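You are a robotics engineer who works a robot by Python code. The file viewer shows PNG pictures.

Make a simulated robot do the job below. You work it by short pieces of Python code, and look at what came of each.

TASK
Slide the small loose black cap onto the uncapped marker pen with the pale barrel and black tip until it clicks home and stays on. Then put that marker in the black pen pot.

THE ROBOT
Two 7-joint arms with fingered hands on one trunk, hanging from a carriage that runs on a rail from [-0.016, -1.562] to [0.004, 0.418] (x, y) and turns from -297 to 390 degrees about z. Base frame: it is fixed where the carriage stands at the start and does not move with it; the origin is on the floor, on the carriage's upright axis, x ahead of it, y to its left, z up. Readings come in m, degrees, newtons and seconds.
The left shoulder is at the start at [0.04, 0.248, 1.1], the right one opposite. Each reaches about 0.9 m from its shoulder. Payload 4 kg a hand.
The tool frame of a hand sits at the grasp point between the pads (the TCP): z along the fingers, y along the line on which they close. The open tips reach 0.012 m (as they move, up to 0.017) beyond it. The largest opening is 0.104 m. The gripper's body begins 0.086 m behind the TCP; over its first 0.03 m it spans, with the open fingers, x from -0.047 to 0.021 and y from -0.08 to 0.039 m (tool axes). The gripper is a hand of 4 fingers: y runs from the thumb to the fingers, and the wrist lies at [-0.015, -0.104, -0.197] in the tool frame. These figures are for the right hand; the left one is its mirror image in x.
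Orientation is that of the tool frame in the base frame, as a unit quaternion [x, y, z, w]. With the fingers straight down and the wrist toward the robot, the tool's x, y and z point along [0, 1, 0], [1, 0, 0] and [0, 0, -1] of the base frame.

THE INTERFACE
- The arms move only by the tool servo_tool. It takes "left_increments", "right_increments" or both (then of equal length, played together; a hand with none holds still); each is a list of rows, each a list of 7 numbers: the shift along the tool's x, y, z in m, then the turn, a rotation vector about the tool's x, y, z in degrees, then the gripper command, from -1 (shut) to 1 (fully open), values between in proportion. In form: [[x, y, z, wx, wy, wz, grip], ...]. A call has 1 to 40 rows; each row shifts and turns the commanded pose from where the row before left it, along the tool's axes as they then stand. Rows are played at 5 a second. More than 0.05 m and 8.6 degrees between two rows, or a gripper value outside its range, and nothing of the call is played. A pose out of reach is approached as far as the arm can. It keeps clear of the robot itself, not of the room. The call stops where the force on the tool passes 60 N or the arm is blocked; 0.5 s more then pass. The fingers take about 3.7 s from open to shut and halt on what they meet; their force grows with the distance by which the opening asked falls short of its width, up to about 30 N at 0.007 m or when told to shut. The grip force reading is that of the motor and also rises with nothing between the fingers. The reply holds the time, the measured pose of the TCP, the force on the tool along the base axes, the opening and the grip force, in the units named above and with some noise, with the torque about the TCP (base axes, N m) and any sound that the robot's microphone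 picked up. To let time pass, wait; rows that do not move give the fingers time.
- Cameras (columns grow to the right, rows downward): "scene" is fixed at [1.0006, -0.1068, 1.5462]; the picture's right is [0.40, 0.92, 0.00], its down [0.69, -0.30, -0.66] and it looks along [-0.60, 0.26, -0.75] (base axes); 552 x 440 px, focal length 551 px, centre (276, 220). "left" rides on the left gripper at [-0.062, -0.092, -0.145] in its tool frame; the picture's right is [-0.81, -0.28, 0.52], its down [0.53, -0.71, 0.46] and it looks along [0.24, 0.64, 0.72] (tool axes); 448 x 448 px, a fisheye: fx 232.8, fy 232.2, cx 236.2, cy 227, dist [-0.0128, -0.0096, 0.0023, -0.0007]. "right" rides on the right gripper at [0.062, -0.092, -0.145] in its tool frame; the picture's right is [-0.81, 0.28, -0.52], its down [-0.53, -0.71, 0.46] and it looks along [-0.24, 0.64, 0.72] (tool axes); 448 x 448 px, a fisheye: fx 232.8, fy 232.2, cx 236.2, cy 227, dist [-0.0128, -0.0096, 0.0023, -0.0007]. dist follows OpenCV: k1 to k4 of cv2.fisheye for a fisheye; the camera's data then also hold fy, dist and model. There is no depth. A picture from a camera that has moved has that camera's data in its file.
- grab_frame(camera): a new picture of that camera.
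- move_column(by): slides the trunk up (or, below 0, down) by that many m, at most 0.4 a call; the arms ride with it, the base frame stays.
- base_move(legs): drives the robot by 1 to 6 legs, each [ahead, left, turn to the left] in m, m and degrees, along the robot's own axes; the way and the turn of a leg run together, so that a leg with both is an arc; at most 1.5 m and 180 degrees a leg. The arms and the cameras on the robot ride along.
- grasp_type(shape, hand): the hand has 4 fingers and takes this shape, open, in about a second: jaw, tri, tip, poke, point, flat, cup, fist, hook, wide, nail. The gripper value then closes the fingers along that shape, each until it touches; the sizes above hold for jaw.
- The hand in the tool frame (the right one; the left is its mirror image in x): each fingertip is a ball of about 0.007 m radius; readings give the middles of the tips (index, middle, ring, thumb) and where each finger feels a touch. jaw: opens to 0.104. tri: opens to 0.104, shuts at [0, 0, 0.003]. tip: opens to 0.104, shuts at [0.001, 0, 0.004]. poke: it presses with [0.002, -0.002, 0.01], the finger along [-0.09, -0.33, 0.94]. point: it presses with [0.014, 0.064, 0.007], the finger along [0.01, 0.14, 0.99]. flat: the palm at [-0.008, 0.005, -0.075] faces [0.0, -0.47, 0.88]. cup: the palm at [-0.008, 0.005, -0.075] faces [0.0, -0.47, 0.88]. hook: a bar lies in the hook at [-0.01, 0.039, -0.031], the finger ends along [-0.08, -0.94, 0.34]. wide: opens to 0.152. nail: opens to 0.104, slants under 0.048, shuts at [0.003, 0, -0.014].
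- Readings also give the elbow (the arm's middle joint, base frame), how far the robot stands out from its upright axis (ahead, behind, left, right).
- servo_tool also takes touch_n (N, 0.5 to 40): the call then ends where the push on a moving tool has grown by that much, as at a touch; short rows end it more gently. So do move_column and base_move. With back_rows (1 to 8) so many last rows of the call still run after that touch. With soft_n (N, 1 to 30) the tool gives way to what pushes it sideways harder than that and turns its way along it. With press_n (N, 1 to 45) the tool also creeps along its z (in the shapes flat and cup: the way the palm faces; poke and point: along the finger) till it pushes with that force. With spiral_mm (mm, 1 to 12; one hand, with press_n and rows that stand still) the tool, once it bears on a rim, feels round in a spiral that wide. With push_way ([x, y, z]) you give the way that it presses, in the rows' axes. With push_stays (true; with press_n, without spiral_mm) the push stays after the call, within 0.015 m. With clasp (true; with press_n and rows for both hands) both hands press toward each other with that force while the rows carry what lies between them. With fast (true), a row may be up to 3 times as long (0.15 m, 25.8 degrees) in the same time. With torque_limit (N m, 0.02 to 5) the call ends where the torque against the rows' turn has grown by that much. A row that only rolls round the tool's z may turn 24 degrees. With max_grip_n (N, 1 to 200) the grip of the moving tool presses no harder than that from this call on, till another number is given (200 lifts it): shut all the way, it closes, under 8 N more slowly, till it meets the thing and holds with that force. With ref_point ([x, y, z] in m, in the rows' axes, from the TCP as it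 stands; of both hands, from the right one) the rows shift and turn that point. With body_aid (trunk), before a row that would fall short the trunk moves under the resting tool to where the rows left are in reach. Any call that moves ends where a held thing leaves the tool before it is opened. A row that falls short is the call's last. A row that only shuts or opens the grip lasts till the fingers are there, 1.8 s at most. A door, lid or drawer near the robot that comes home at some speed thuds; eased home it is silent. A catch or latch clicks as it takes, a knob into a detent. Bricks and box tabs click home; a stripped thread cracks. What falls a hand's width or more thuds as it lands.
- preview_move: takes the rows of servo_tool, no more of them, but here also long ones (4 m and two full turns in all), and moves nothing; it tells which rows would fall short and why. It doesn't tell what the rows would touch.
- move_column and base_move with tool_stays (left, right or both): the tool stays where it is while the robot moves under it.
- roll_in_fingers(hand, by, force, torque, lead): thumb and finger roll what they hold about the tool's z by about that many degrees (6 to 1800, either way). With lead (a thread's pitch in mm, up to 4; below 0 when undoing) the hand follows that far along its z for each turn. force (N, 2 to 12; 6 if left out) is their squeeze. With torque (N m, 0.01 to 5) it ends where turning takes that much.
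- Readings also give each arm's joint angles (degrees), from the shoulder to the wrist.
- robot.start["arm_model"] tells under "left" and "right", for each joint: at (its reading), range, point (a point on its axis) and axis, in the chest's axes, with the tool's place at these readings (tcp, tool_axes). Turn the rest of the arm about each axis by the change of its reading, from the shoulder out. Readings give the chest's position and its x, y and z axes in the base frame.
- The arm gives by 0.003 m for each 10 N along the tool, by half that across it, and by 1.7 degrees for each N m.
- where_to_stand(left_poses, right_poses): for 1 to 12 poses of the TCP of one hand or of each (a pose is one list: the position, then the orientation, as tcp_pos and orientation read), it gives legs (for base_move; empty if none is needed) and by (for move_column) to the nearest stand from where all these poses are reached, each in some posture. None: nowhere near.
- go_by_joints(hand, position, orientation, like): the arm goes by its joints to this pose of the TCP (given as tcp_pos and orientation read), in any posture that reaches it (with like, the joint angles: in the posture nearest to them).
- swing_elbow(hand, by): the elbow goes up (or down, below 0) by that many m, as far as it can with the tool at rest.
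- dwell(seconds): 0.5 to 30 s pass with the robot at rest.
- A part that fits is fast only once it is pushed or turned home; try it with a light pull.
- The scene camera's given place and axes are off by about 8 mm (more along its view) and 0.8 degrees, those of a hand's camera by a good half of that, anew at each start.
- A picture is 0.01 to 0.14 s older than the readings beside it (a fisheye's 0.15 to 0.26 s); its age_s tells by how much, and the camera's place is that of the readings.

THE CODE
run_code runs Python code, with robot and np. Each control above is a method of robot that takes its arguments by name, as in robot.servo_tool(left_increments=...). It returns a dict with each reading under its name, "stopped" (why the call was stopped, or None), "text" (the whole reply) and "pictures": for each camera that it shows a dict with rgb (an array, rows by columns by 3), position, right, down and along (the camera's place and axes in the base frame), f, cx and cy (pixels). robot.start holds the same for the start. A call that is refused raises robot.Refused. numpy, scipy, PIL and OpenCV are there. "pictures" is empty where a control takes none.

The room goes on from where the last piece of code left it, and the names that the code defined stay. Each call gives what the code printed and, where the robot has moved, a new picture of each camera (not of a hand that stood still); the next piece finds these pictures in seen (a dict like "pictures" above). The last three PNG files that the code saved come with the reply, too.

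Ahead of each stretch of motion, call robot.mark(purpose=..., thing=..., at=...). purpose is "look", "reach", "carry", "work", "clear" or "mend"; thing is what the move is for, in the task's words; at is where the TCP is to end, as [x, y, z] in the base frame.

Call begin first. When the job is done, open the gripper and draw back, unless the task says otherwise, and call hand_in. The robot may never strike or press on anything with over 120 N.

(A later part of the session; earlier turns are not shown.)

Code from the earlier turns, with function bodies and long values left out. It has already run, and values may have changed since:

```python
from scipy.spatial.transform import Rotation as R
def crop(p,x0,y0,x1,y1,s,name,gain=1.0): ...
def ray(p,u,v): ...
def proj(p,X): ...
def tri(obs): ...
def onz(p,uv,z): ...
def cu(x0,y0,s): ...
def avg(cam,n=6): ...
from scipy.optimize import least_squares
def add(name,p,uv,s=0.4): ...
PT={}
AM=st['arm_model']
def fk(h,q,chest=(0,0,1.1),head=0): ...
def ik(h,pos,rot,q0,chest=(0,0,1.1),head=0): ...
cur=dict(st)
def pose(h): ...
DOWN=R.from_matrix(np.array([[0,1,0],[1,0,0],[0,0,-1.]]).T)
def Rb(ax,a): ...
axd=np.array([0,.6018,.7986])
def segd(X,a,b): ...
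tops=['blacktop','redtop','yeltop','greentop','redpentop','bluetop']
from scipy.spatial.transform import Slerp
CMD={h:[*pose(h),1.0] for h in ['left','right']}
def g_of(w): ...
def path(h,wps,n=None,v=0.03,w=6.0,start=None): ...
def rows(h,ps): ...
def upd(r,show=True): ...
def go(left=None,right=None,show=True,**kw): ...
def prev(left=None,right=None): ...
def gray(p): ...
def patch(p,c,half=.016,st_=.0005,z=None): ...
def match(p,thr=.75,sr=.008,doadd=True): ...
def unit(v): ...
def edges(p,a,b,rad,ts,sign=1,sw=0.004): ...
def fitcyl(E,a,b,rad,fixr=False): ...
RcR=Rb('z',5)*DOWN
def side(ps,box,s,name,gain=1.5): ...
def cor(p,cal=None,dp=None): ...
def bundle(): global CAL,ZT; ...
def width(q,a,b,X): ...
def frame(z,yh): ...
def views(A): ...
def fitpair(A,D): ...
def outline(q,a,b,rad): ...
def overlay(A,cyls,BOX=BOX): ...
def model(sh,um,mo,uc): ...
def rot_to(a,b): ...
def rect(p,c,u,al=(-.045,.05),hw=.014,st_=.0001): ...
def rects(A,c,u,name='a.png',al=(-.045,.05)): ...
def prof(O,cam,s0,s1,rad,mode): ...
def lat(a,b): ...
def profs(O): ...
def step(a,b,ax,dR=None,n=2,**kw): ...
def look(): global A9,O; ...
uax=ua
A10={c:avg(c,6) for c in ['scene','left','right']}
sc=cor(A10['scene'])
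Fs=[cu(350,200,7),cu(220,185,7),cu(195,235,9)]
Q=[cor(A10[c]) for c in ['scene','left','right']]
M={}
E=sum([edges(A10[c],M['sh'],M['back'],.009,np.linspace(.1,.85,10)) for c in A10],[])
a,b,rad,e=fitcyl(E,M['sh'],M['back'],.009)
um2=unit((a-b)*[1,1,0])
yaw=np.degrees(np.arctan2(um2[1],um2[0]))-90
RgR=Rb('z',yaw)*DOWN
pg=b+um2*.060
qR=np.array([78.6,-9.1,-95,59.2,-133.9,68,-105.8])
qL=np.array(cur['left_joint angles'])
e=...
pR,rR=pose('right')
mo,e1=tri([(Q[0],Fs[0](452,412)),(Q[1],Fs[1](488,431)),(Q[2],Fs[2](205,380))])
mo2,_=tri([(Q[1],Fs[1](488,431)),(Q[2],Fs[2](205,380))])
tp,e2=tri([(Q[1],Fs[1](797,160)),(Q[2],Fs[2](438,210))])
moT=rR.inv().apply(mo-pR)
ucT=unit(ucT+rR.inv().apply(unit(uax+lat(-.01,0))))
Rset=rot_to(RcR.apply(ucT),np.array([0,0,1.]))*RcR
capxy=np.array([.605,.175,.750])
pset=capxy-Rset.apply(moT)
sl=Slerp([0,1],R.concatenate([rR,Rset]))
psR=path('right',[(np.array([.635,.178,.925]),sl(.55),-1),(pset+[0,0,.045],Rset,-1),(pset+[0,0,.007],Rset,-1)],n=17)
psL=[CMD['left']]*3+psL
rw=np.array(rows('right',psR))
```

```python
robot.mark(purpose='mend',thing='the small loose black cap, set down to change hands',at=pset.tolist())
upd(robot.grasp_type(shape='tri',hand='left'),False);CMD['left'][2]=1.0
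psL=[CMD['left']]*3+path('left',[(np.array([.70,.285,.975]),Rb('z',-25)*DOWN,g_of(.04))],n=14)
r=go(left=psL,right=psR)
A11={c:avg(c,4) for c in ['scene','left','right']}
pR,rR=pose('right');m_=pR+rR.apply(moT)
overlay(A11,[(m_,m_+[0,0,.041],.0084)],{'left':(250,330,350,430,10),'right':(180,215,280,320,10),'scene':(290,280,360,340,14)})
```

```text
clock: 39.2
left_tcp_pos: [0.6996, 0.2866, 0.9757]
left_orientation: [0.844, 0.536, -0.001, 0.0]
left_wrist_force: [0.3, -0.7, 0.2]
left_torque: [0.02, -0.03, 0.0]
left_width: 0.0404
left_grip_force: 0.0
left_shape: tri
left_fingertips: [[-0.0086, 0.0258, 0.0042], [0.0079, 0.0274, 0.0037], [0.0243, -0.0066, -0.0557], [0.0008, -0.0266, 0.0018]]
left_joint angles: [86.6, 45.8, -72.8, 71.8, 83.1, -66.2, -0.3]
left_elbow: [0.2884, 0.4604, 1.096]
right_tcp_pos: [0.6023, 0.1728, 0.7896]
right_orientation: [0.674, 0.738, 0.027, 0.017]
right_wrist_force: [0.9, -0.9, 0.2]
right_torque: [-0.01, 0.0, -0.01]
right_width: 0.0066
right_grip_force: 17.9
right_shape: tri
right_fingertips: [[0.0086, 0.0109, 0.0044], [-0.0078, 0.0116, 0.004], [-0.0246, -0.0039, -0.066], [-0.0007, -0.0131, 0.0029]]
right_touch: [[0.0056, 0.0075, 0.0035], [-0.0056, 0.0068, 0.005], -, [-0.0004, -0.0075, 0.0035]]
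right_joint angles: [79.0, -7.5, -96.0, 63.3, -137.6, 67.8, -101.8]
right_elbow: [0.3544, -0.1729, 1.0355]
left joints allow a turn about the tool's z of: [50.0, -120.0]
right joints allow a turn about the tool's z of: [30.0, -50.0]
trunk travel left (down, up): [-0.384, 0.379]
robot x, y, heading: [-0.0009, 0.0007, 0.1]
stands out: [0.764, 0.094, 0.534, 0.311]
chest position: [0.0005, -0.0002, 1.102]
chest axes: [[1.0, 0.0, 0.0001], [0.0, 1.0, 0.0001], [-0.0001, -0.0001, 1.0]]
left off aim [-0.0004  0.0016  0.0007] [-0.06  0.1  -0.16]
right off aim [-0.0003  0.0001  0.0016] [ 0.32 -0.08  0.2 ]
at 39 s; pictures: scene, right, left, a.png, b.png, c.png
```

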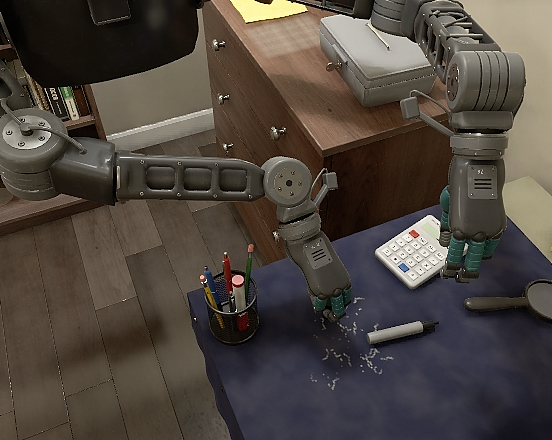

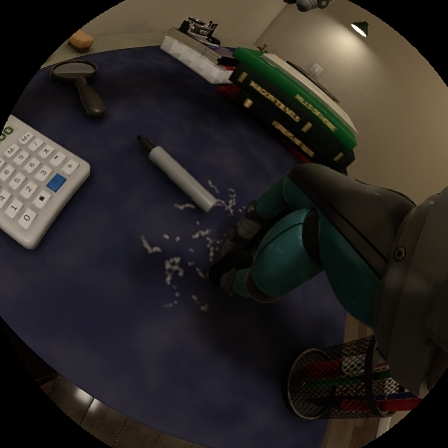

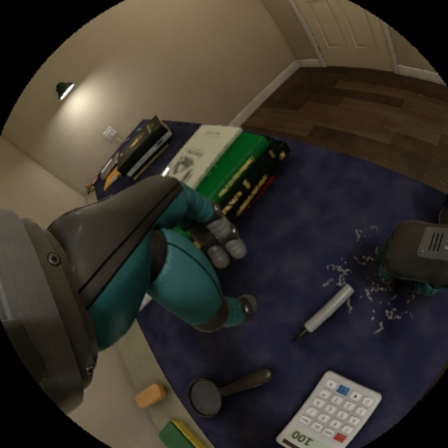

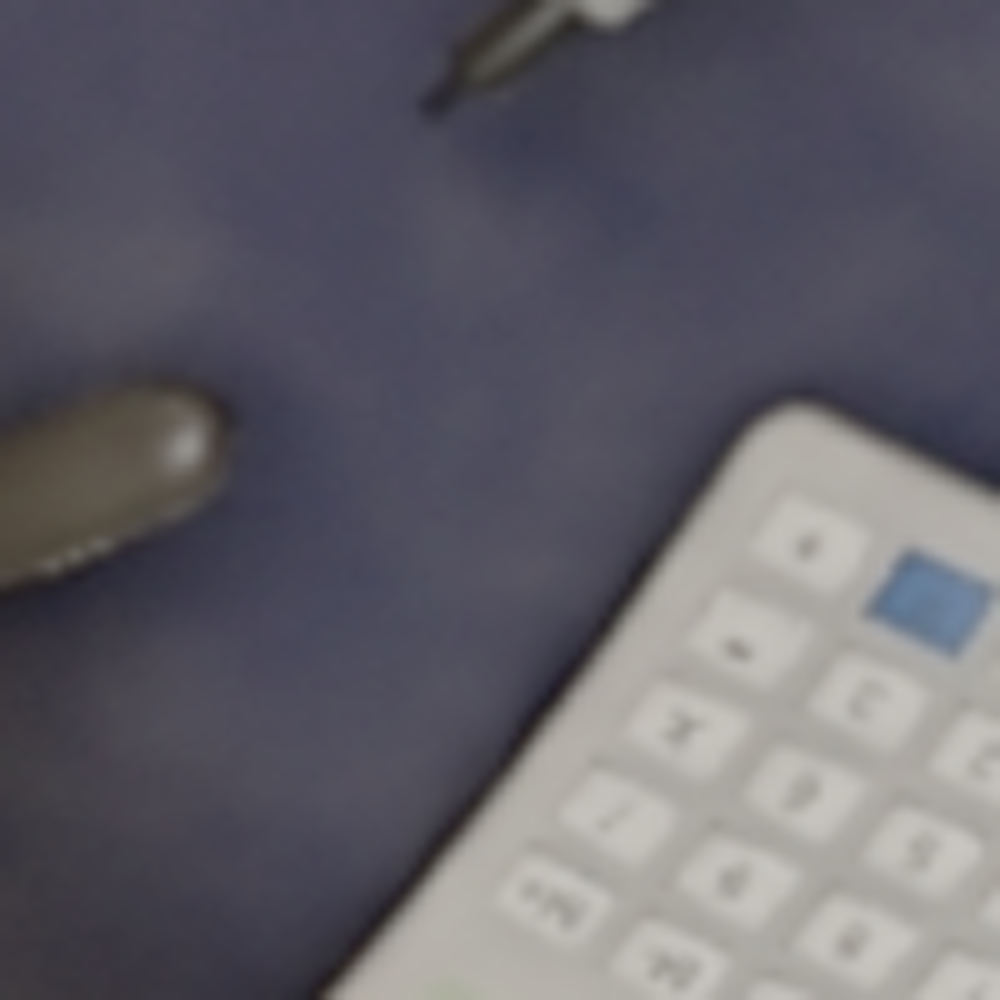

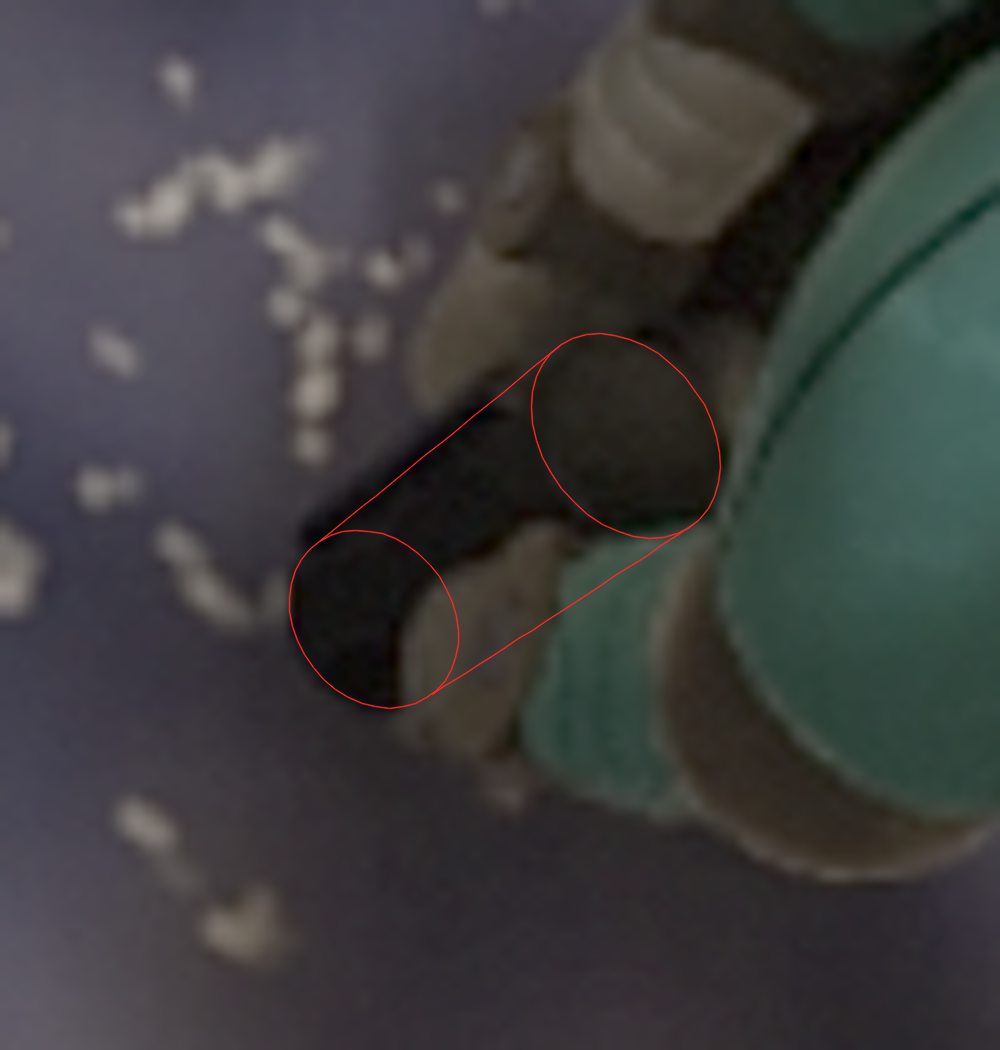

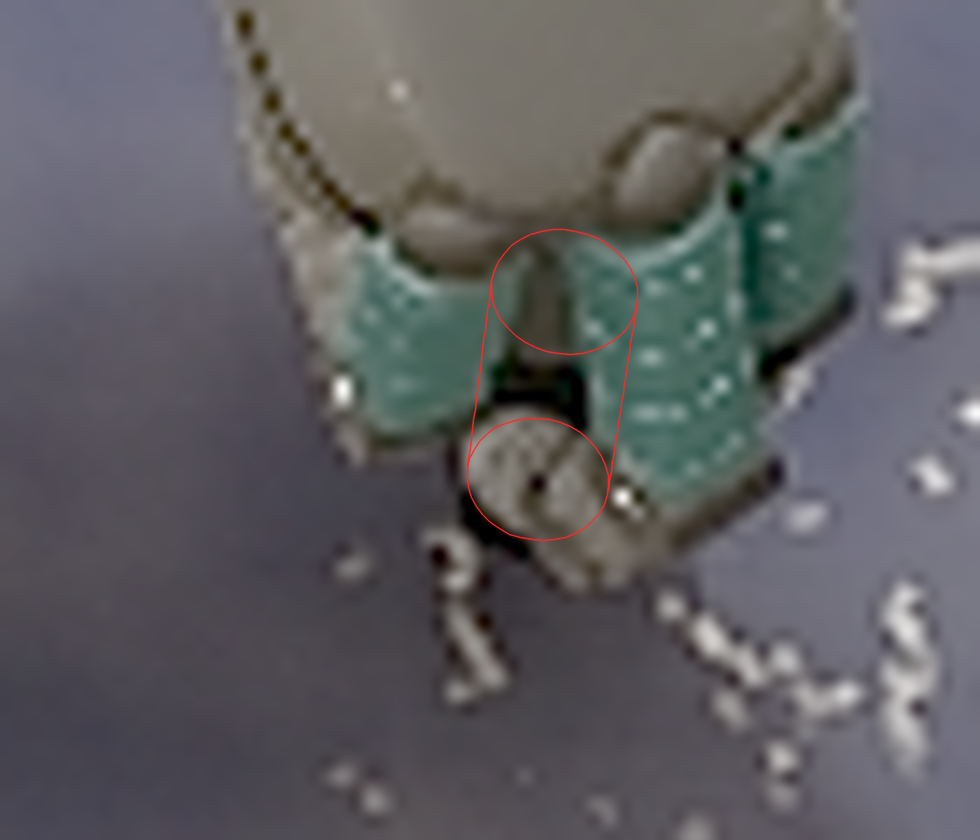

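```python
r=go(right=[[pset+[0,0,z],Rset,-1.0] for z in np.arange(.0055,-.0045,-.0015)],touch_n=1.5,show=False)
print(r['stopped'],cur['right_tcp_pos'],cur['right_wrist_force'])
CMD['right']=[np.array([pset[0],pset[1],cur['right_tcp_pos'][2] if r['stopped'] else pset[2]-.0035]),Rset,-1.0]
robot.mark(purpose='clear',thing='the small loose black cap',at=(pset+[0,0,.05]).tolist())
r=go(right=[[CMD['right'][0],Rset,g_of(.034)]],show=False)
print({k:cur[k] for k in ['right_fingertips','right_width','right_tcp_pos']},r.get('right_touch'))
B={c:avg(c,3) for c in ['right']};crop(B['right'],180,215,280,320,8,'a.png',2.0)
```

```text
right off aim [0.0004 0.001  0.0049] [-0.02  0.39  0.19]
stopped in row 7 (right hand): the force on the tool changed by as much as was asked; the commanded pose now lies on the row's line, as far along as the tool got [0.603, 0.1737, 0.7824] [0.5, -0.8, 0.2]
right off aim [ 0.0004  0.001  -0.0001] [-0.02  0.39  0.19]
{'right_fingertips': [[0.009, 0.0237, 0.0047], [-0.0086, 0.025, 0.0044], [-0.0249, -0.0073, -0.056], [-0.0008, -0.0246, 0.0029]], 'right_width': 0.0346, 'right_tcp_pos': [0.603, 0.1737, 0.7823]} None
at 42 s; pictures: scene, right, a.png
```

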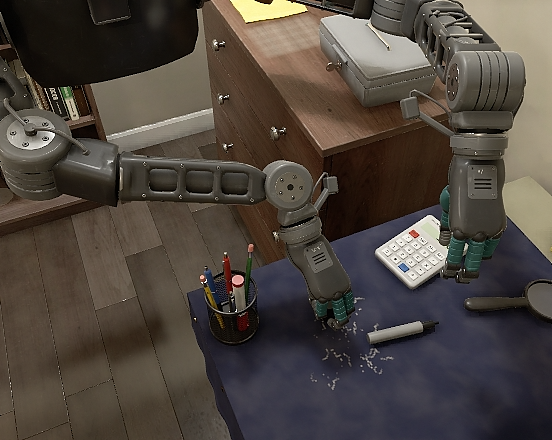

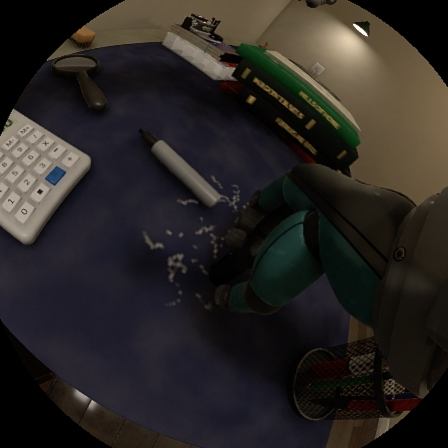

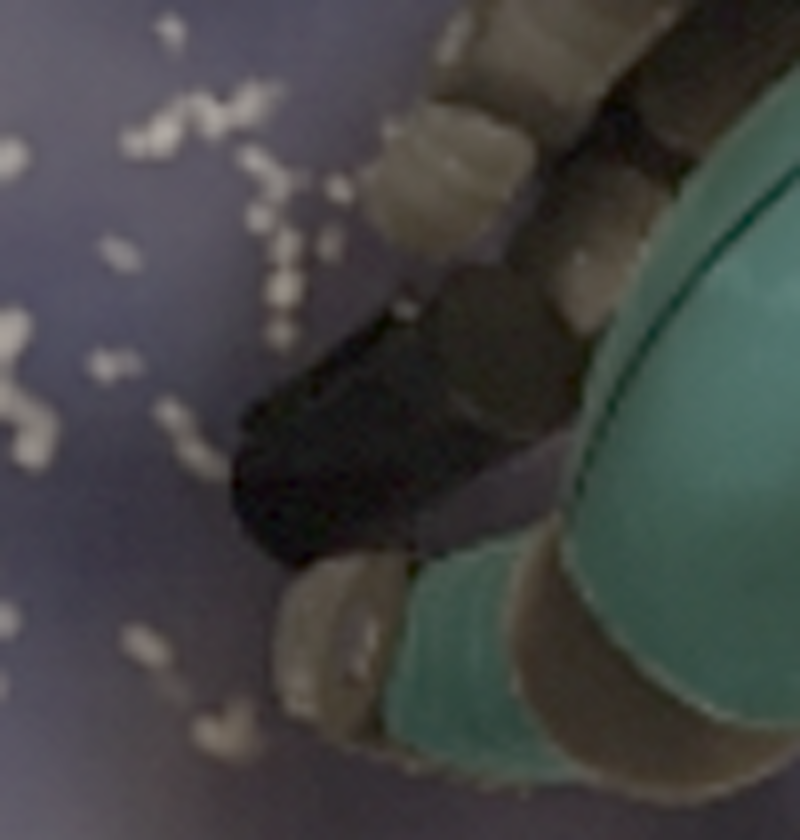

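```python
robot.mark(purpose='mend',thing='the uncapped marker pen, picked up again',at=pg.tolist())
r=go(right=path('right',[(CMD['right'][0]+[0,0,.032],Rset,g_of(.034)),(np.array([pg[0]-.002,pg[1]-.165,.825]),RgR,g_of(.034))],n=8,v=.02),show=False)
print(r['stopped'],cur['right_elbow'],[l for l in r['text'].split('\n') if 'lean' in l or 'heard' in l])
assert r['stopped'] is None
r=upd(robot.base_move(legs=[[0.0,0.165,0.0]]))
A12={c:avg(c,6) for c in ['scene','left','right']};cur12=dict(cur)
crop(A12['right'],130,190,330,390,6,'a.png',1.8)
crop(A12['left'],270,170,448,350,6,'b.png',1.8)
```

```text
right off aim [ 0.001   0.0007 -0.0007] [0.5  0.12 0.19]
None [0.3496, -0.1619, 1.0603] []
clock: 46.4
left_tcp_pos: [0.7019, 0.4506, 0.977]
left_orientation: [0.843, 0.537, 0.0, 0.001]
left_wrist_force: [0.7, -0.3, -0.7]
left_torque: [0.06, 0.02, -0.02]
left_width: 0.041
left_grip_force: 0.1
left_shape: tri
left_fingertips: [[-0.0092, 0.0276, 0.0046], [0.0086, 0.0272, 0.0036], [0.0243, -0.0066, -0.0557], [-0.0001, -0.0287, 0.0035]]
left_joint angles: [86.6, 45.8, -72.8, 71.8, 83.2, -66.2, -0.2]
left_elbow: [0.2892, 0.6253, 1.0946]
right_tcp_pos: [0.682, 0.2702, 0.8225]
right_orientation: [0.765, 0.643, 0.0, -0.002]
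right_wrist_force: [0.2, -0.2, 0.3]
right_torque: [-0.01, -0.01, 0.0]
right_width: 0.0346
right_grip_force: 0.0
right_shape: tri
right_fingertips: [[0.009, 0.0237, 0.0047], [-0.0086, 0.025, 0.0044], [-0.0253, -0.0072, -0.0555], [-0.0008, -0.0246, 0.0029]]
right_joint angles: [82.4, -10.2, -92.1, 44.6, -130.0, 70.5, -106.8]
right_elbow: [0.3518, 0.005, 1.0585]
trunk travel left (down, up): [-0.384, 0.379]
robot x, y, heading: [-0.0016, 0.1667, -0.1]
stands out: [0.765, 0.094, 0.533, 0.314]
chest position: [0.001, 0.1638, 1.1022]
chest axes: [[1.0, 0.0002, 0.0001], [-0.0002, 1.0, -0.0002], [-0.0001, 0.0002, 1.0]]
at 46 s; pictures: scene, right, left, a.png, b.png
```

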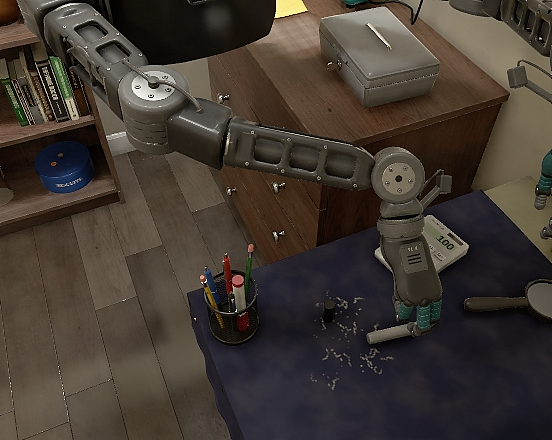

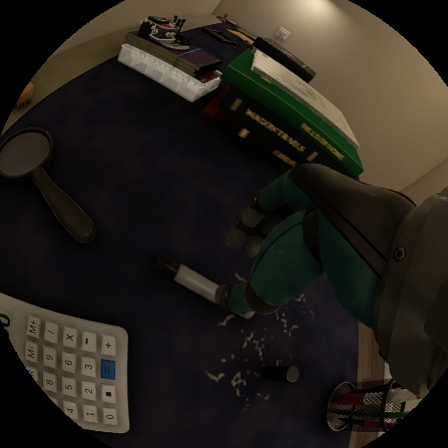

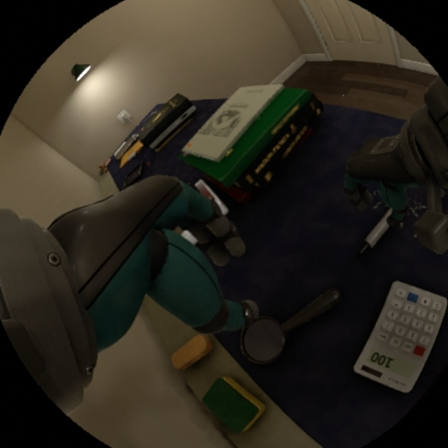

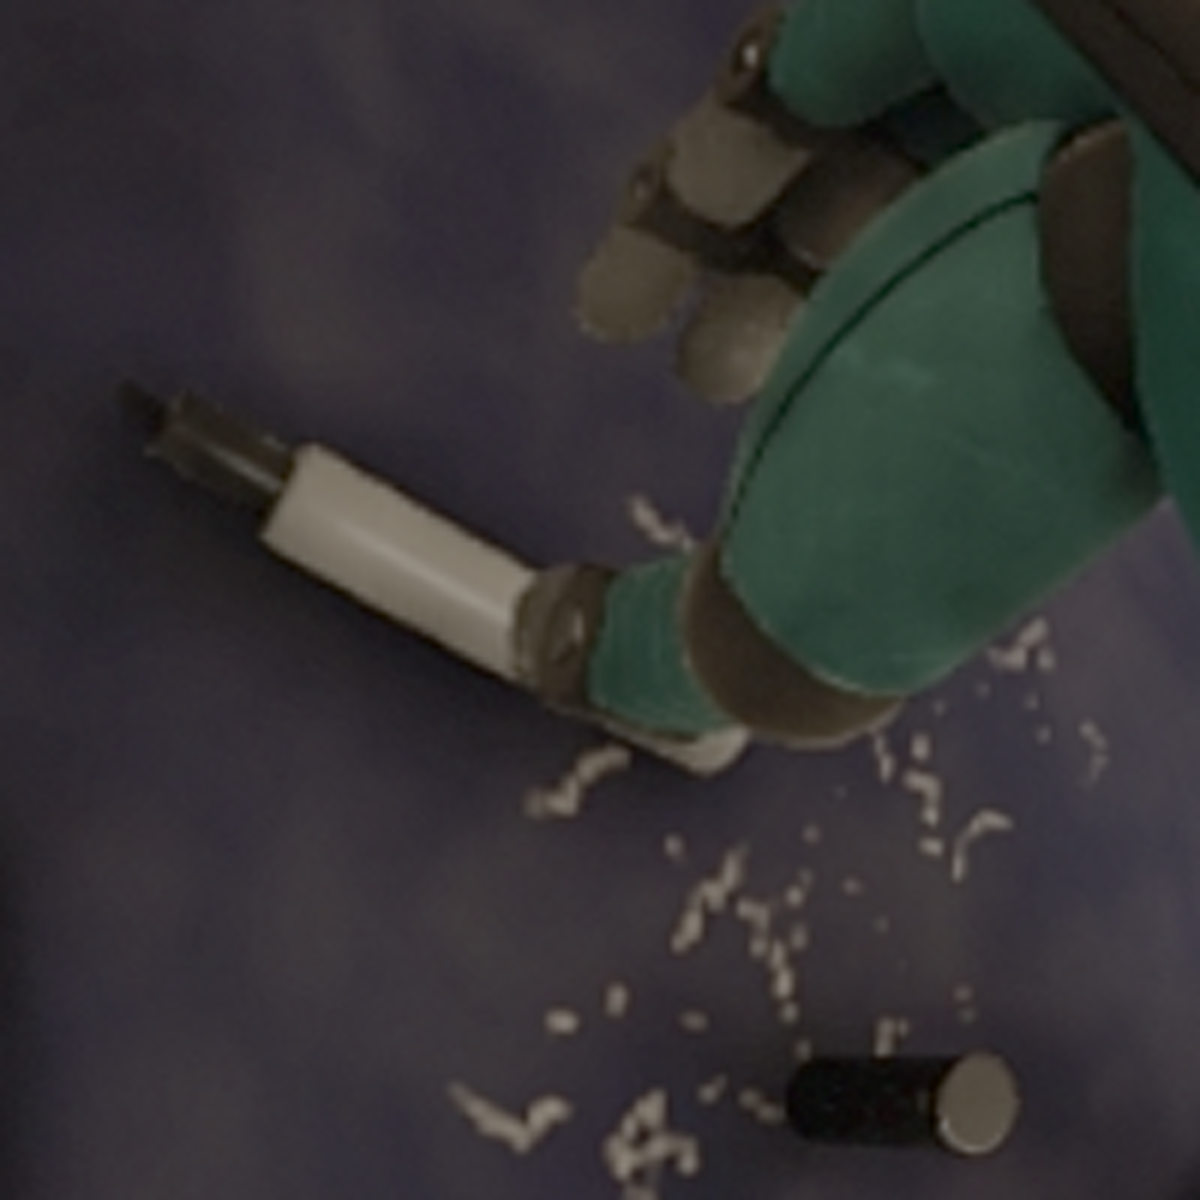

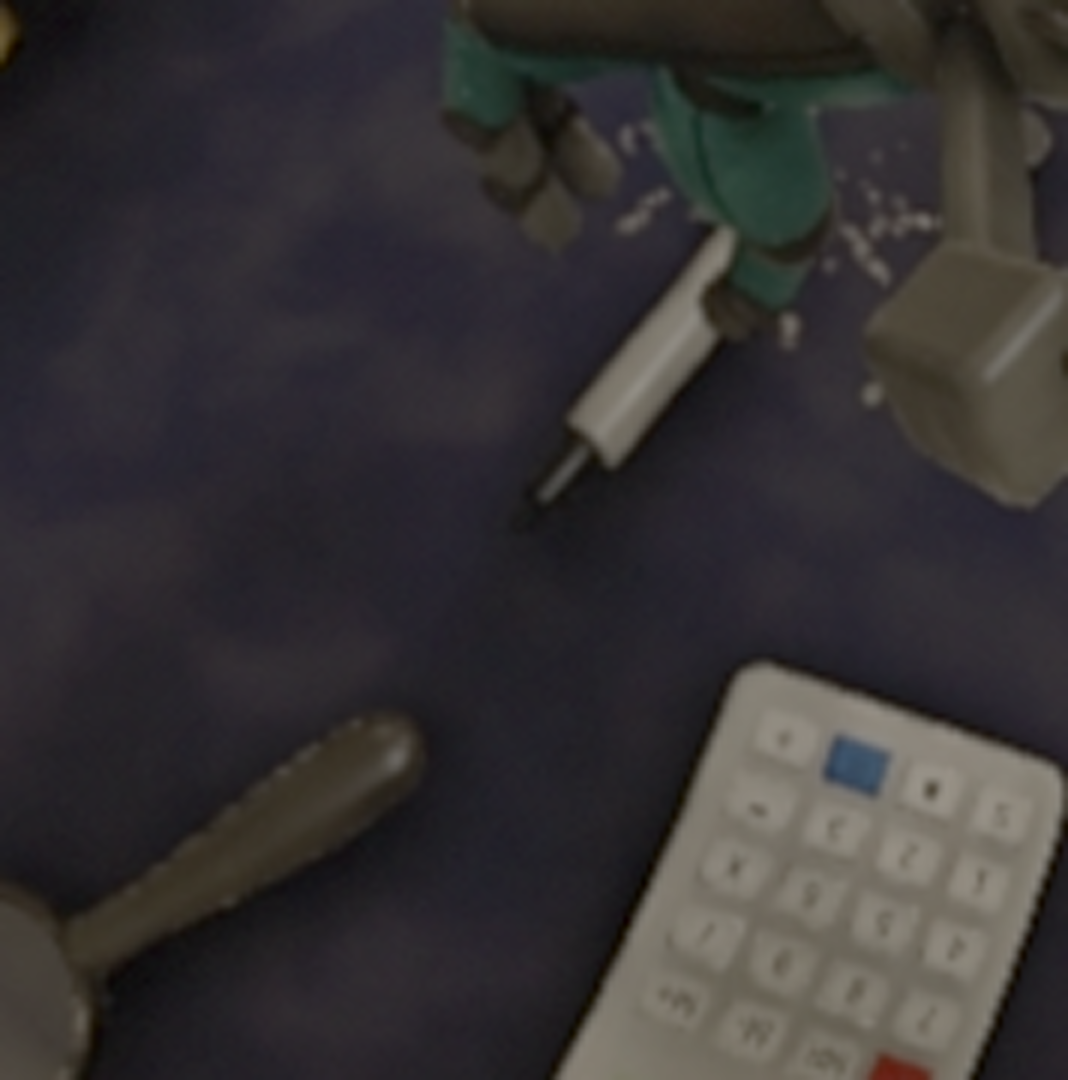

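```python
for h in ['left','right']: CMD[h][0]=CMD[h][0]+[.0017,.165,0]
q=cor(A12['right']);F6=cu(130,190,6);pR,rR=pose('right')
for uv in [(284,492),(124,393),(500,612)]:
    X=onz(q,F6(*uv),.759);print(X,rR.inv().apply(X-pR))
print('cap',onz(q,F6(977,1103),.791),tri([(q,F6(977,1103)),(cor(A12['scene']),(329.3,303))]))
dy=np.mean([rR.inv().apply(onz(q,F6(*uv),.759)-pR)[1] for uv in [(284,492),(500,612)]]);print(dy,CMD['right'][0])
assert abs(dy)<.004
pg2=CMD['right'][0]+RgR.apply([.003,dy*.7,0]);pg2[2]=.7615
r=go(right=path('right',[(pg2+[0,0,.007],RgR,g_of(.028))],n=6),show=False)
r=go(right=[[pg2+[0,0,z],RgR,g_of(.028)] for z in np.arange(.0055,-.0045,-.0014)],touch_n=1.5)
B={c:avg(c,3) for c in ['right']};crop(B['right'],130,190,330,390,5,'a.png',1.8)
```

```text
[0.6879 0.3004 0.759 ] [0.0306 0.0008 0.0636]
[0.6934 0.3305 0.759 ] [0.0612 0.0011 0.0637]
[0.6809 0.2589 0.759 ] [-0.0115  0.0011  0.0635]
cap [0.6065 0.1723 0.791 ] (array([0.6061, 0.1745, 0.7935]), [0.0004, 0.0004])
0.0009308220008764042 [0.6813 0.2715 0.825 ]
right off aim [ 0.0003  0.0007 -0.0005] [0.26 0.22 0.26]
clock: 49.6
left_tcp_pos: [0.7018, 0.4505, 0.9754]
left_orientation: [0.843, 0.537, 0.0, 0.001]
left_wrist_force: [-0.2, -0.1, 1.0]
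left_torque: [0.02, -0.04, -0.01]
left_width: 0.041
left_grip_force: 0.0
left_shape: tri
left_fingertips: [[-0.0092, 0.0276, 0.0046], [0.0086, 0.0272, 0.0036], [0.0243, -0.0066, -0.0557], [-0.0001, -0.0287, 0.0035]]
left_joint angles: [86.6, 45.8, -72.8, 71.8, 83.2, -66.2, -0.2]
left_elbow: [0.2892, 0.6253, 1.0946]
right_tcp_pos: [0.6834, 0.2737, 0.7617]
right_orientation: [0.765, 0.643, 0.0, -0.003]
right_wrist_force: [0.8, 0.3, 0.9]
right_torque: [-0.02, -0.01, 0.02]
right_width: 0.0281
right_grip_force: 0.0
right_shape: tri
right_fingertips: [[0.0094, 0.021, 0.0042], [-0.0097, 0.0217, 0.0037], [-0.0253, -0.0072, -0.0555], [0.0005, -0.0217, 0.003]]
right_touch: [[0.0125, 0.0217, 0.0121], -, -, -]
right_joint angles: [77.1, -14.3, -95.1, 36.1, -131.7, 64.0, -106.7]
right_elbow: [0.3393, 0.0266, 1.0315]
right joints allow a turn about the tool's z of: [10.0, -50.0]
trunk travel left (down, up): [-0.384, 0.379]
robot x, y, heading: [-0.0016, 0.1671, -0.1]
stands out: [0.765, 0.094, 0.534, 0.317]
chest position: [0.0019, 0.1643, 1.1027]
chest axes: [[1.0, 0.0002, 0.0], [-0.0002, 1.0, 0.0], [0.0, 0.0, 1.0]]
stopped in row 5 (right hand): the force on the tool changed by as much as was asked; the commanded pose now lies on the row's line, as far along as the tool got
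right off aim [ 0.001  -0.0007  0.0045] [0.26 0.22 0.26]
at 50 s; pictures: scene, right, a.png
```

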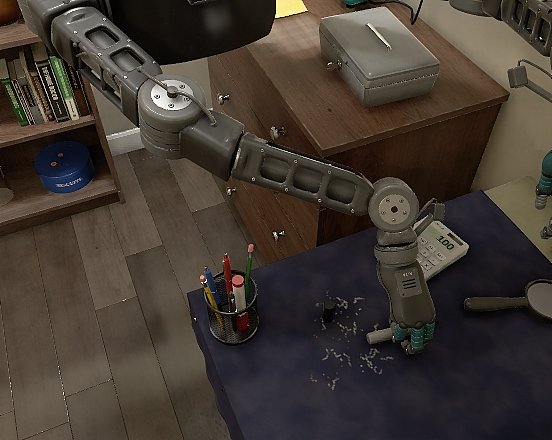

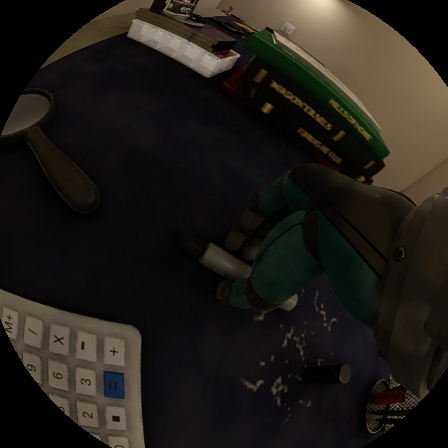

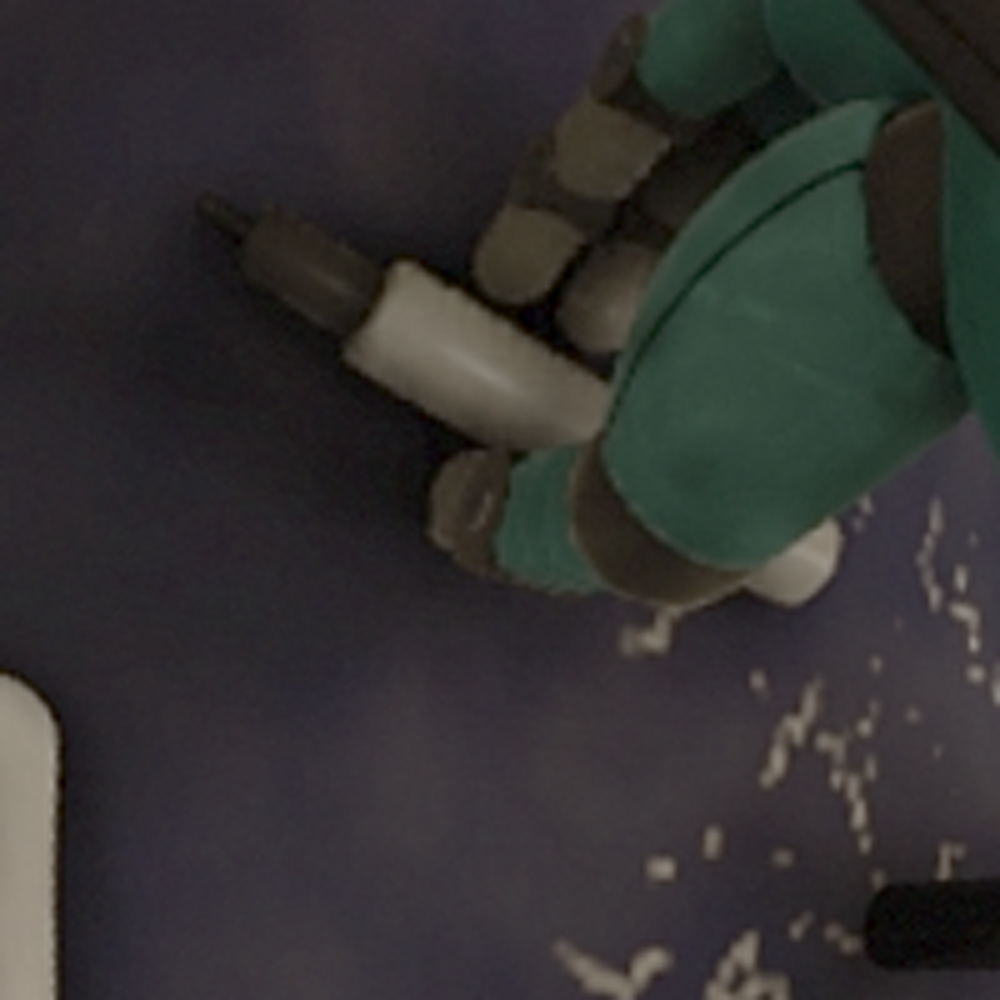

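```python
CMD['right']=[np.array([pg2[0],pg2[1],.7615]),RgR,g_of(.028)]
r=go(right=[[CMD['right'][0],RgR,-1.0]],max_grip_n=14,show=False)
def brief(r,h):
    print(r['stopped'],{k[len(h)+1:]:r.get(k) for k in [h+'_'+x for x in ['tcp_pos','wrist_force','mean force','width','grip_force','fingertips','touch','joint angles','elbow']] if k in r},[l for l in r['text'].split('\n') if 'lean' in l or 'heard' in l])
brief(r,'right')
B={c:avg(c,3) for c in ['right']};crop(B['right'],130,190,330,390,5,'a.png',1.8)
ch=(0.001,.164,1.102)
Rs=Rb('x',90)*DOWN;pst=np.array([.688,.035,.813]);sl=Slerp([0,1],R.concatenate([RgR,Rs]))
psR=path('right',[(CMD['right'][0]+[0,-.005,.045],RgR,-1),(np.array([.69,.17,.885]),sl(.15),-1),(np.array([.695,.05,.905]),sl(.55),-1),(pst+[0,0,.055],sl(.92),-1),(pst+[0,0,.015],Rs,-1)],n=26)
q=np.array(cur['right_joint angles'])
for i,s_ in enumerate(psR):
    q,e,P=ik('right',s_[0],s_[1],q,ch);cam=s_[0]+s_[1].apply([.062,-.092,-.145])
    if i%2==1: print(i,s_[0],q.round(0),round(e,1),P[3],P[5],round(min(min(segd(PT[n],P[3],P[5]),segd(PT[n],P[5]+s_[1].apply(axd)*.15,P[5]),np.linalg.norm(PT[n]-cam)) for n in tops),3),'back z',round((s_[0]+s_[1].apply([-.063,0,.003]))[2],3))
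prev(right=psR)
rw=np.array(rows('right',psR));print(np.linalg.norm(rw[:,:3],axis=1).max(),np.linalg.norm(rw[:,3:6],axis=1).max())
```

```text
right off aim [ 0.0011 -0.0006  0.0005] [0.26 0.22 0.19]
None {'tcp_pos': [0.6835, 0.2738, 0.762], 'wrist_force': [0.1, -0.7, 0.7], 'mean force': [0.23, 0.04, 0.84], 'width': 0.0108, 'grip_force': 13.9, 'fingertips': [[0.0093, 0.0119, 0.0042], [-0.0084, 0.0127, 0.0038], [-0.0255, -0.0068, -0.0598], [-0.0014, -0.0154, 0.0025]], 'touch': [[0.0094, 0.0074, 0.0042], [-0.0089, 0.0077, 0.0029], None, [-0.0003, -0.0106, 0.0038]], 'joint angles': [77.1, -14.3, -95.1, 36.1, -131.7, 64.1, -106.7], 'elbow': [0.3393, 0.0266, 1.0315]} []
1 [0.6824 0.2726 0.7877] [  79.  -13.  -94.   40. -131.   67. -106.] 0.0 [0.3453 0.0166 1.0431] [0.5769 0.2763 0.985 ] 0.142 back z 0.785
3 [0.6826 0.2655 0.817 ] [  82.   -8.  -93.   47. -130.   69. -105.] 0.0 [ 0.3542 -0.0064  1.0563] [0.5767 0.2641 1.0141] 0.146 back z 0.812
5 [0.6849 0.2366 0.849 ] [  84.    1.  -90.   59. -129.   70. -104.] 0.0 [ 0.3642 -0.0605  1.0673] [0.5777 0.2194 1.0447] 0.144 back z 0.84
7 [0.6886 0.191  0.877 ] [  85.   12.  -87.   69. -127.   68. -104.] 0.0 [ 0.3634 -0.1224  1.0732] [0.5801 0.1559 1.0696] 0.148 back z 0.862
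9 [0.691  0.1496 0.8899] [  83.   22.  -84.   77. -124.   62. -105.] 0.0 [ 0.3505 -0.18    1.0657] [0.5808 0.0871 1.0744] 0.13 back z 0.867
11 [0.693  0.105  0.8982] [  79.   33.  -79.   82. -119.   52. -108.] 0.0 [ 0.3255 -0.2349  1.0508] [0.5812 0.0076 1.0658] 0.115 back z 0.865
13 [0.6945 0.0667 0.9035] [  74.   40.  -75.   84. -109.   42. -116.] 0.0 [ 0.2987 -0.2722  1.0349] [ 0.582  -0.0623  1.0476] 0.101 back z 0.86
15 [0.6949 0.0487 0.9049] [  68.   44.  -70.   83.  -96.   34. -126.] 0.0 [ 0.2801 -0.2881  1.0151] [ 0.5826 -0.1066  1.0204] 0.099 back z 0.854
17 [0.6929 0.0417 0.8999] [  59.   44.  -62.   81.  -82.   30. -140.] 0.0 [ 0.2655 -0.2898  0.9854] [ 0.5816 -0.1332  0.984 ] 0.097 back z 0.843
19 [0.69   0.0372 0.8891] [  49.   41.  -51.   77.  -68.   30. -156.] 0.0 [ 0.2517 -0.2787  0.9469] [ 0.5803 -0.1505  0.9419] 0.101 back z 0.829
21 [0.6882 0.0352 0.8753] [  42.   36.  -42.   73.  -59.   33. -169.] 0.0 [ 0.2417 -0.2571  0.912 ] [ 0.5805 -0.1594  0.8992] 0.095 back z 0.813
23 [0.688  0.035  0.8565] [  32.   18.  -14.   67.  -77.   49. -172.] 0.0 [ 0.2297 -0.1788  0.8536] [ 0.582  -0.1621  0.8574] 0.095 back z 0.793
25 [0.688 0.035 0.828] [  29.    8.    2.   64.  -90.   57. -172.] 12.1 [ 0.2244 -0.1276  0.8361] [ 0.5757 -0.1593  0.8268] 0.106 back z 0.765
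right hand would fall short: row 25, 26 (row 25: joint 7 at its end (1 is at the shoulder); short by 0.01 m and 2.0 degrees; another posture of the arm reaches the last pose; with body_aid the robot looks for a place from which the rows are in reach)
right fingertips at the last pose, as now bent (base frame): [[0.701, 0.039, 0.836], [0.702, 0.038, 0.818], [0.682, -0.026, 0.802], [0.674, 0.037, 0.826]]
0.02690297017555005 5.489029514129298
at 51 s; pictures: scene, right, a.png
```

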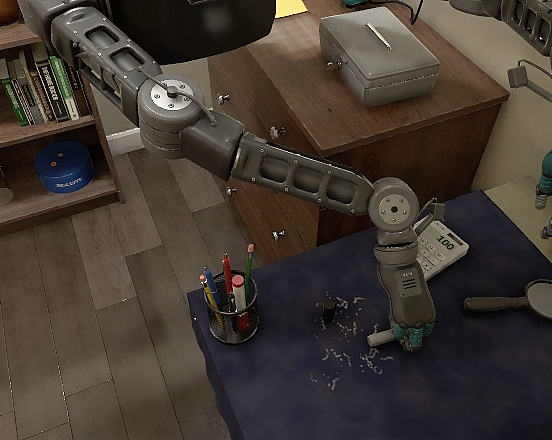

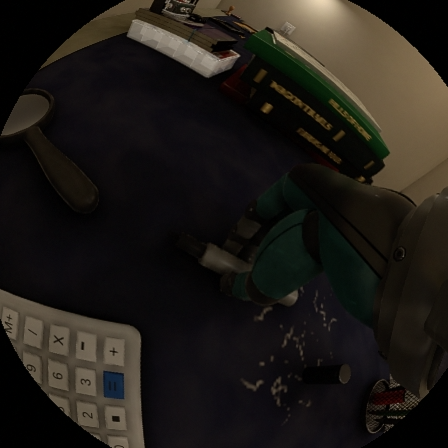

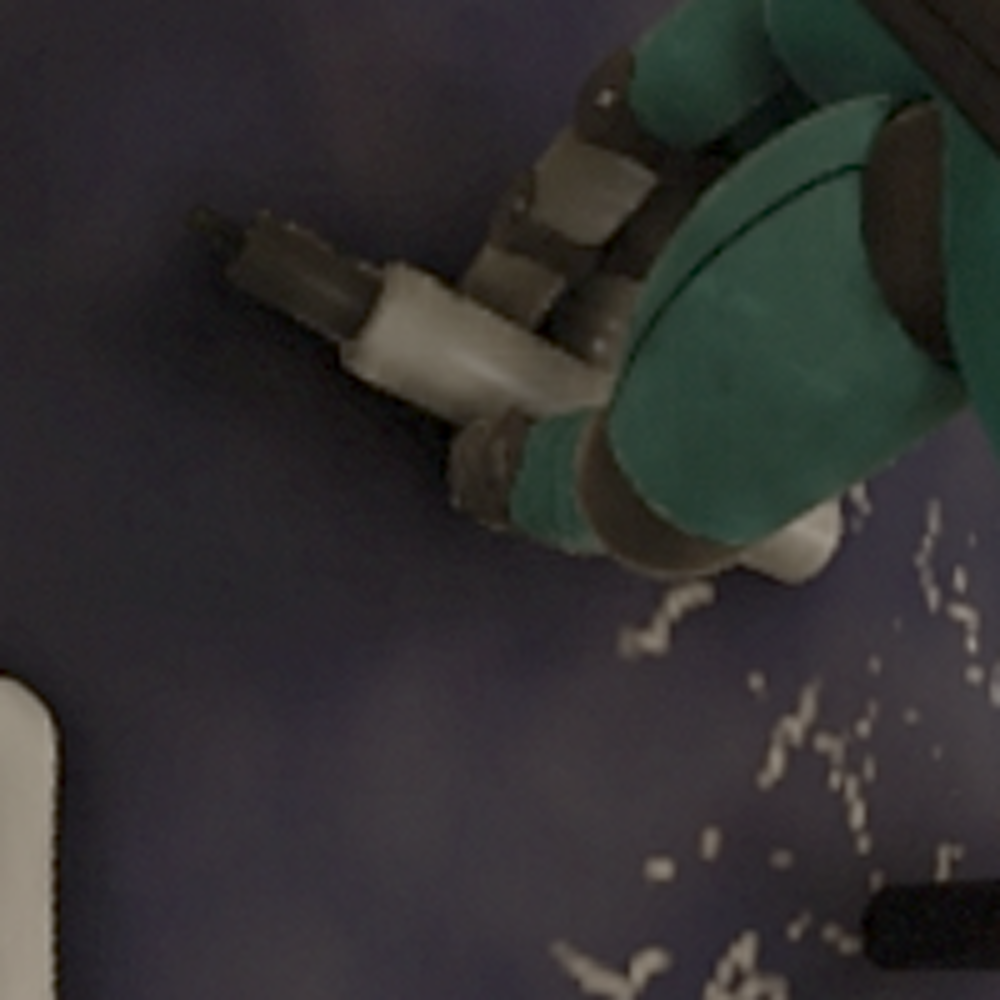

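```python
def ikm(h,pos,rot,q0,chest):
    rg=np.array(AM[h]['range']);q0=np.clip(q0,rg[:,0]+.1,rg[:,1]-.1)
    def res(q):
        p,M_,_=fk(h,q,chest)
        m=np.minimum(q-rg[:,0],rg[:,1]-q)
        return np.concatenate([(p-pos)*1000,np.degrees((R.from_matrix(M_)*rot.inv()).as_rotvec())*3,(q-q0)*.003,np.maximum(0,20-m)*.05])
    s=least_squares(res,q0,bounds=(rg[:,0],rg[:,1]),max_nfev=60)
    return s.x,np.linalg.norm(s.fun[:6]),fk(h,s.x,chest)[2]
for x,y in [(.688,.035),(.665,.035)]:
  for cz in [1.102,1.05]:
    for yw in [-25,-12,0,10,18]:
        Rs=Rb('z',yw)*Rb('x',90)*DOWN
        for seed in ([32,18,-14,67,-77,49,-165.],[32,37,-49,78,-150,-15,-70.]):
            q,e,P=ikm('right',np.array([x,y,.813]),Rs,np.array(seed),(0.001,.164,cz))
            if e<3: print(x,cz,yw,q.round(0),round(e,1),P[3],P[5])
```

```text
0.688 1.102 -25 [  16.    9.   -8.   80.  -90.   22. -168.] 0.1 [ 0.1585 -0.1307  0.8015] [ 0.5099 -0.0996  0.798 ]
0.688 1.102 -25 [  27.   32.  -42.   80. -144.   -6.  -84.] 0.0 [ 0.1925 -0.2409  0.8596] [ 0.5099 -0.0997  0.798 ]
0.688 1.102 -12 [  50.   40.  -75.   69. -144.  -24.  -63.] 0.0 [ 0.2498 -0.2718  0.9362] [ 0.5448 -0.1363  0.798 ]
0.688 1.102 0 [  65.   36.  -98.   56. -144.  -42.  -49.] 0.0 [ 0.293  -0.2498  0.978 ] [ 0.5835 -0.1623  0.7981]
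0.688 1.102 10 [  69.   26. -111.   37. -144.  -59.  -39.] 0.0 [ 0.3205 -0.2031  0.9838] [ 0.6194 -0.1775  0.7981]
0.688 1.05 -25 [  18.   15.  -13.   87. -105.   19. -145.] 0.0 [ 0.165  -0.1627  0.759 ] [ 0.5099 -0.0996  0.7979]
0.688 1.05 -25 [  27.   33.  -37.   87. -144.    2.  -84.] 0.0 [ 0.19   -0.2478  0.8106] [ 0.5099 -0.0997  0.798 ]
0.688 1.05 -12 [  23.   11.   -5.   78.  -90.   40. -165.] 0.0 [ 0.1933 -0.1441  0.7681] [ 0.5447 -0.1362  0.798 ]
0.688 1.05 -12 [  52.   45.  -73.   78. -144.  -18.  -61.] 0.0 [ 0.2457 -0.2911  0.9032] [ 0.5448 -0.1363  0.7981]
0.688 1.05 0 [  31.    7.    3.   65.  -90.   59. -172.] 0.9 [ 0.2321 -0.1247  0.7891] [ 0.5828 -0.1621  0.799 ]
0.688 1.05 0 [  70.   41.  -98.   65. -144.  -37.  -47.] 0.0 [ 0.2879 -0.2745  0.9545] [ 0.5835 -0.1623  0.7981]
0.688 1.05 10 [  76.   33. -112.   50. -144.  -53.  -39.] 0.0 [ 0.3169 -0.2379  0.9694] [ 0.6194 -0.1775  0.7981]
0.688 1.05 18 [  75.   24. -118.   32. -144.  -68.  -32.] 0.0 [ 0.3355 -0.1899  0.9587] [ 0.6496 -0.1849  0.7981]
0.665 1.102 -25 [  12.   12.  -11.   85.  -90.   19. -165.] 0.1 [ 0.1375 -0.1489  0.7975] [ 0.4869 -0.0996  0.798 ]
0.665 1.102 -25 [  22.   33.  -38.   85. -144.   -4.  -87.] 0.0 [ 0.1695 -0.2449  0.8491] [ 0.4869 -0.0997  0.798 ]
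0.665 1.102 -12 [  18.    7.    0.   77.  -90.   43. -172.] 2.9 [ 0.168  -0.1215  0.8041] [ 0.5205 -0.1356  0.8017]
0.665 1.102 -12 [  45.   43.  -70.   76. -144.  -21.  -66.] 0.0 [ 0.2301 -0.2855  0.9288] [ 0.5218 -0.1363  0.798 ]
0.665 1.102 0 [  63.   40.  -96.   64. -144.  -39.  -52.] 0.0 [ 0.2768 -0.2715  0.9771] [ 0.5605 -0.1623  0.7981]
0.665 1.102 10 [  70.   33. -110.   49. -144.  -55.  -44.] 0.0 [ 0.3079 -0.236   0.9925] [ 0.5964 -0.1775  0.7981]
0.665 1.102 18 [  70.   23. -117.   31. -144.  -69.  -36.] 0.0 [ 0.3262 -0.1879  0.9831] [ 0.6266 -0.1849  0.7981]
0.665 1.05 -25 [  14.   17.  -13.   92. -109.   18. -139.] 0.0 [ 0.1446 -0.173   0.754 ] [ 0.4869 -0.0997  0.7979]
0.665 1.05 -25 [  41.   47.  -63.   92.  -71.  -16. -141.] 0.0 [ 0.209  -0.3026  0.8757] [ 0.4869 -0.0997  0.7979]
0.665 1.05 -12 [  19.   13.   -6.   84.  -90.   38. -162.] 0.0 [ 0.1715 -0.1556  0.76  ] [ 0.5217 -0.1362  0.798 ]
0.665 1.05 -12 [  47.   47.  -68.   84. -144.  -15.  -64.] 0.0 [ 0.2262 -0.3029  0.8946] [ 0.5218 -0.1363  0.798 ]
0.665 1.05 0 [  26.    8.    2.   72.  -89.   58. -170.] 0.0 [ 0.2099 -0.1301  0.775 ] [ 0.5604 -0.1623  0.798 ]
0.665 1.05 0 [  68.   45.  -96.   72. -144.  -34.  -50.] 0.0 [ 0.2714 -0.2931  0.9523] [ 0.5605 -0.1623  0.7981]
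0.665 1.05 10 [  76.   38. -111.   60. -144.  -50.  -42.] 0.0 [ 0.303  -0.2628  0.9745] [ 0.5964 -0.1775  0.7981]
0.665 1.05 18 [  78.   31. -118.   47. -144.  -63.  -36.] 0.0 [ 0.3242 -0.227   0.9749] [ 0.6266 -0.1849  0.7981]
at 51 s; pictures: none, as the robot has not moved
```

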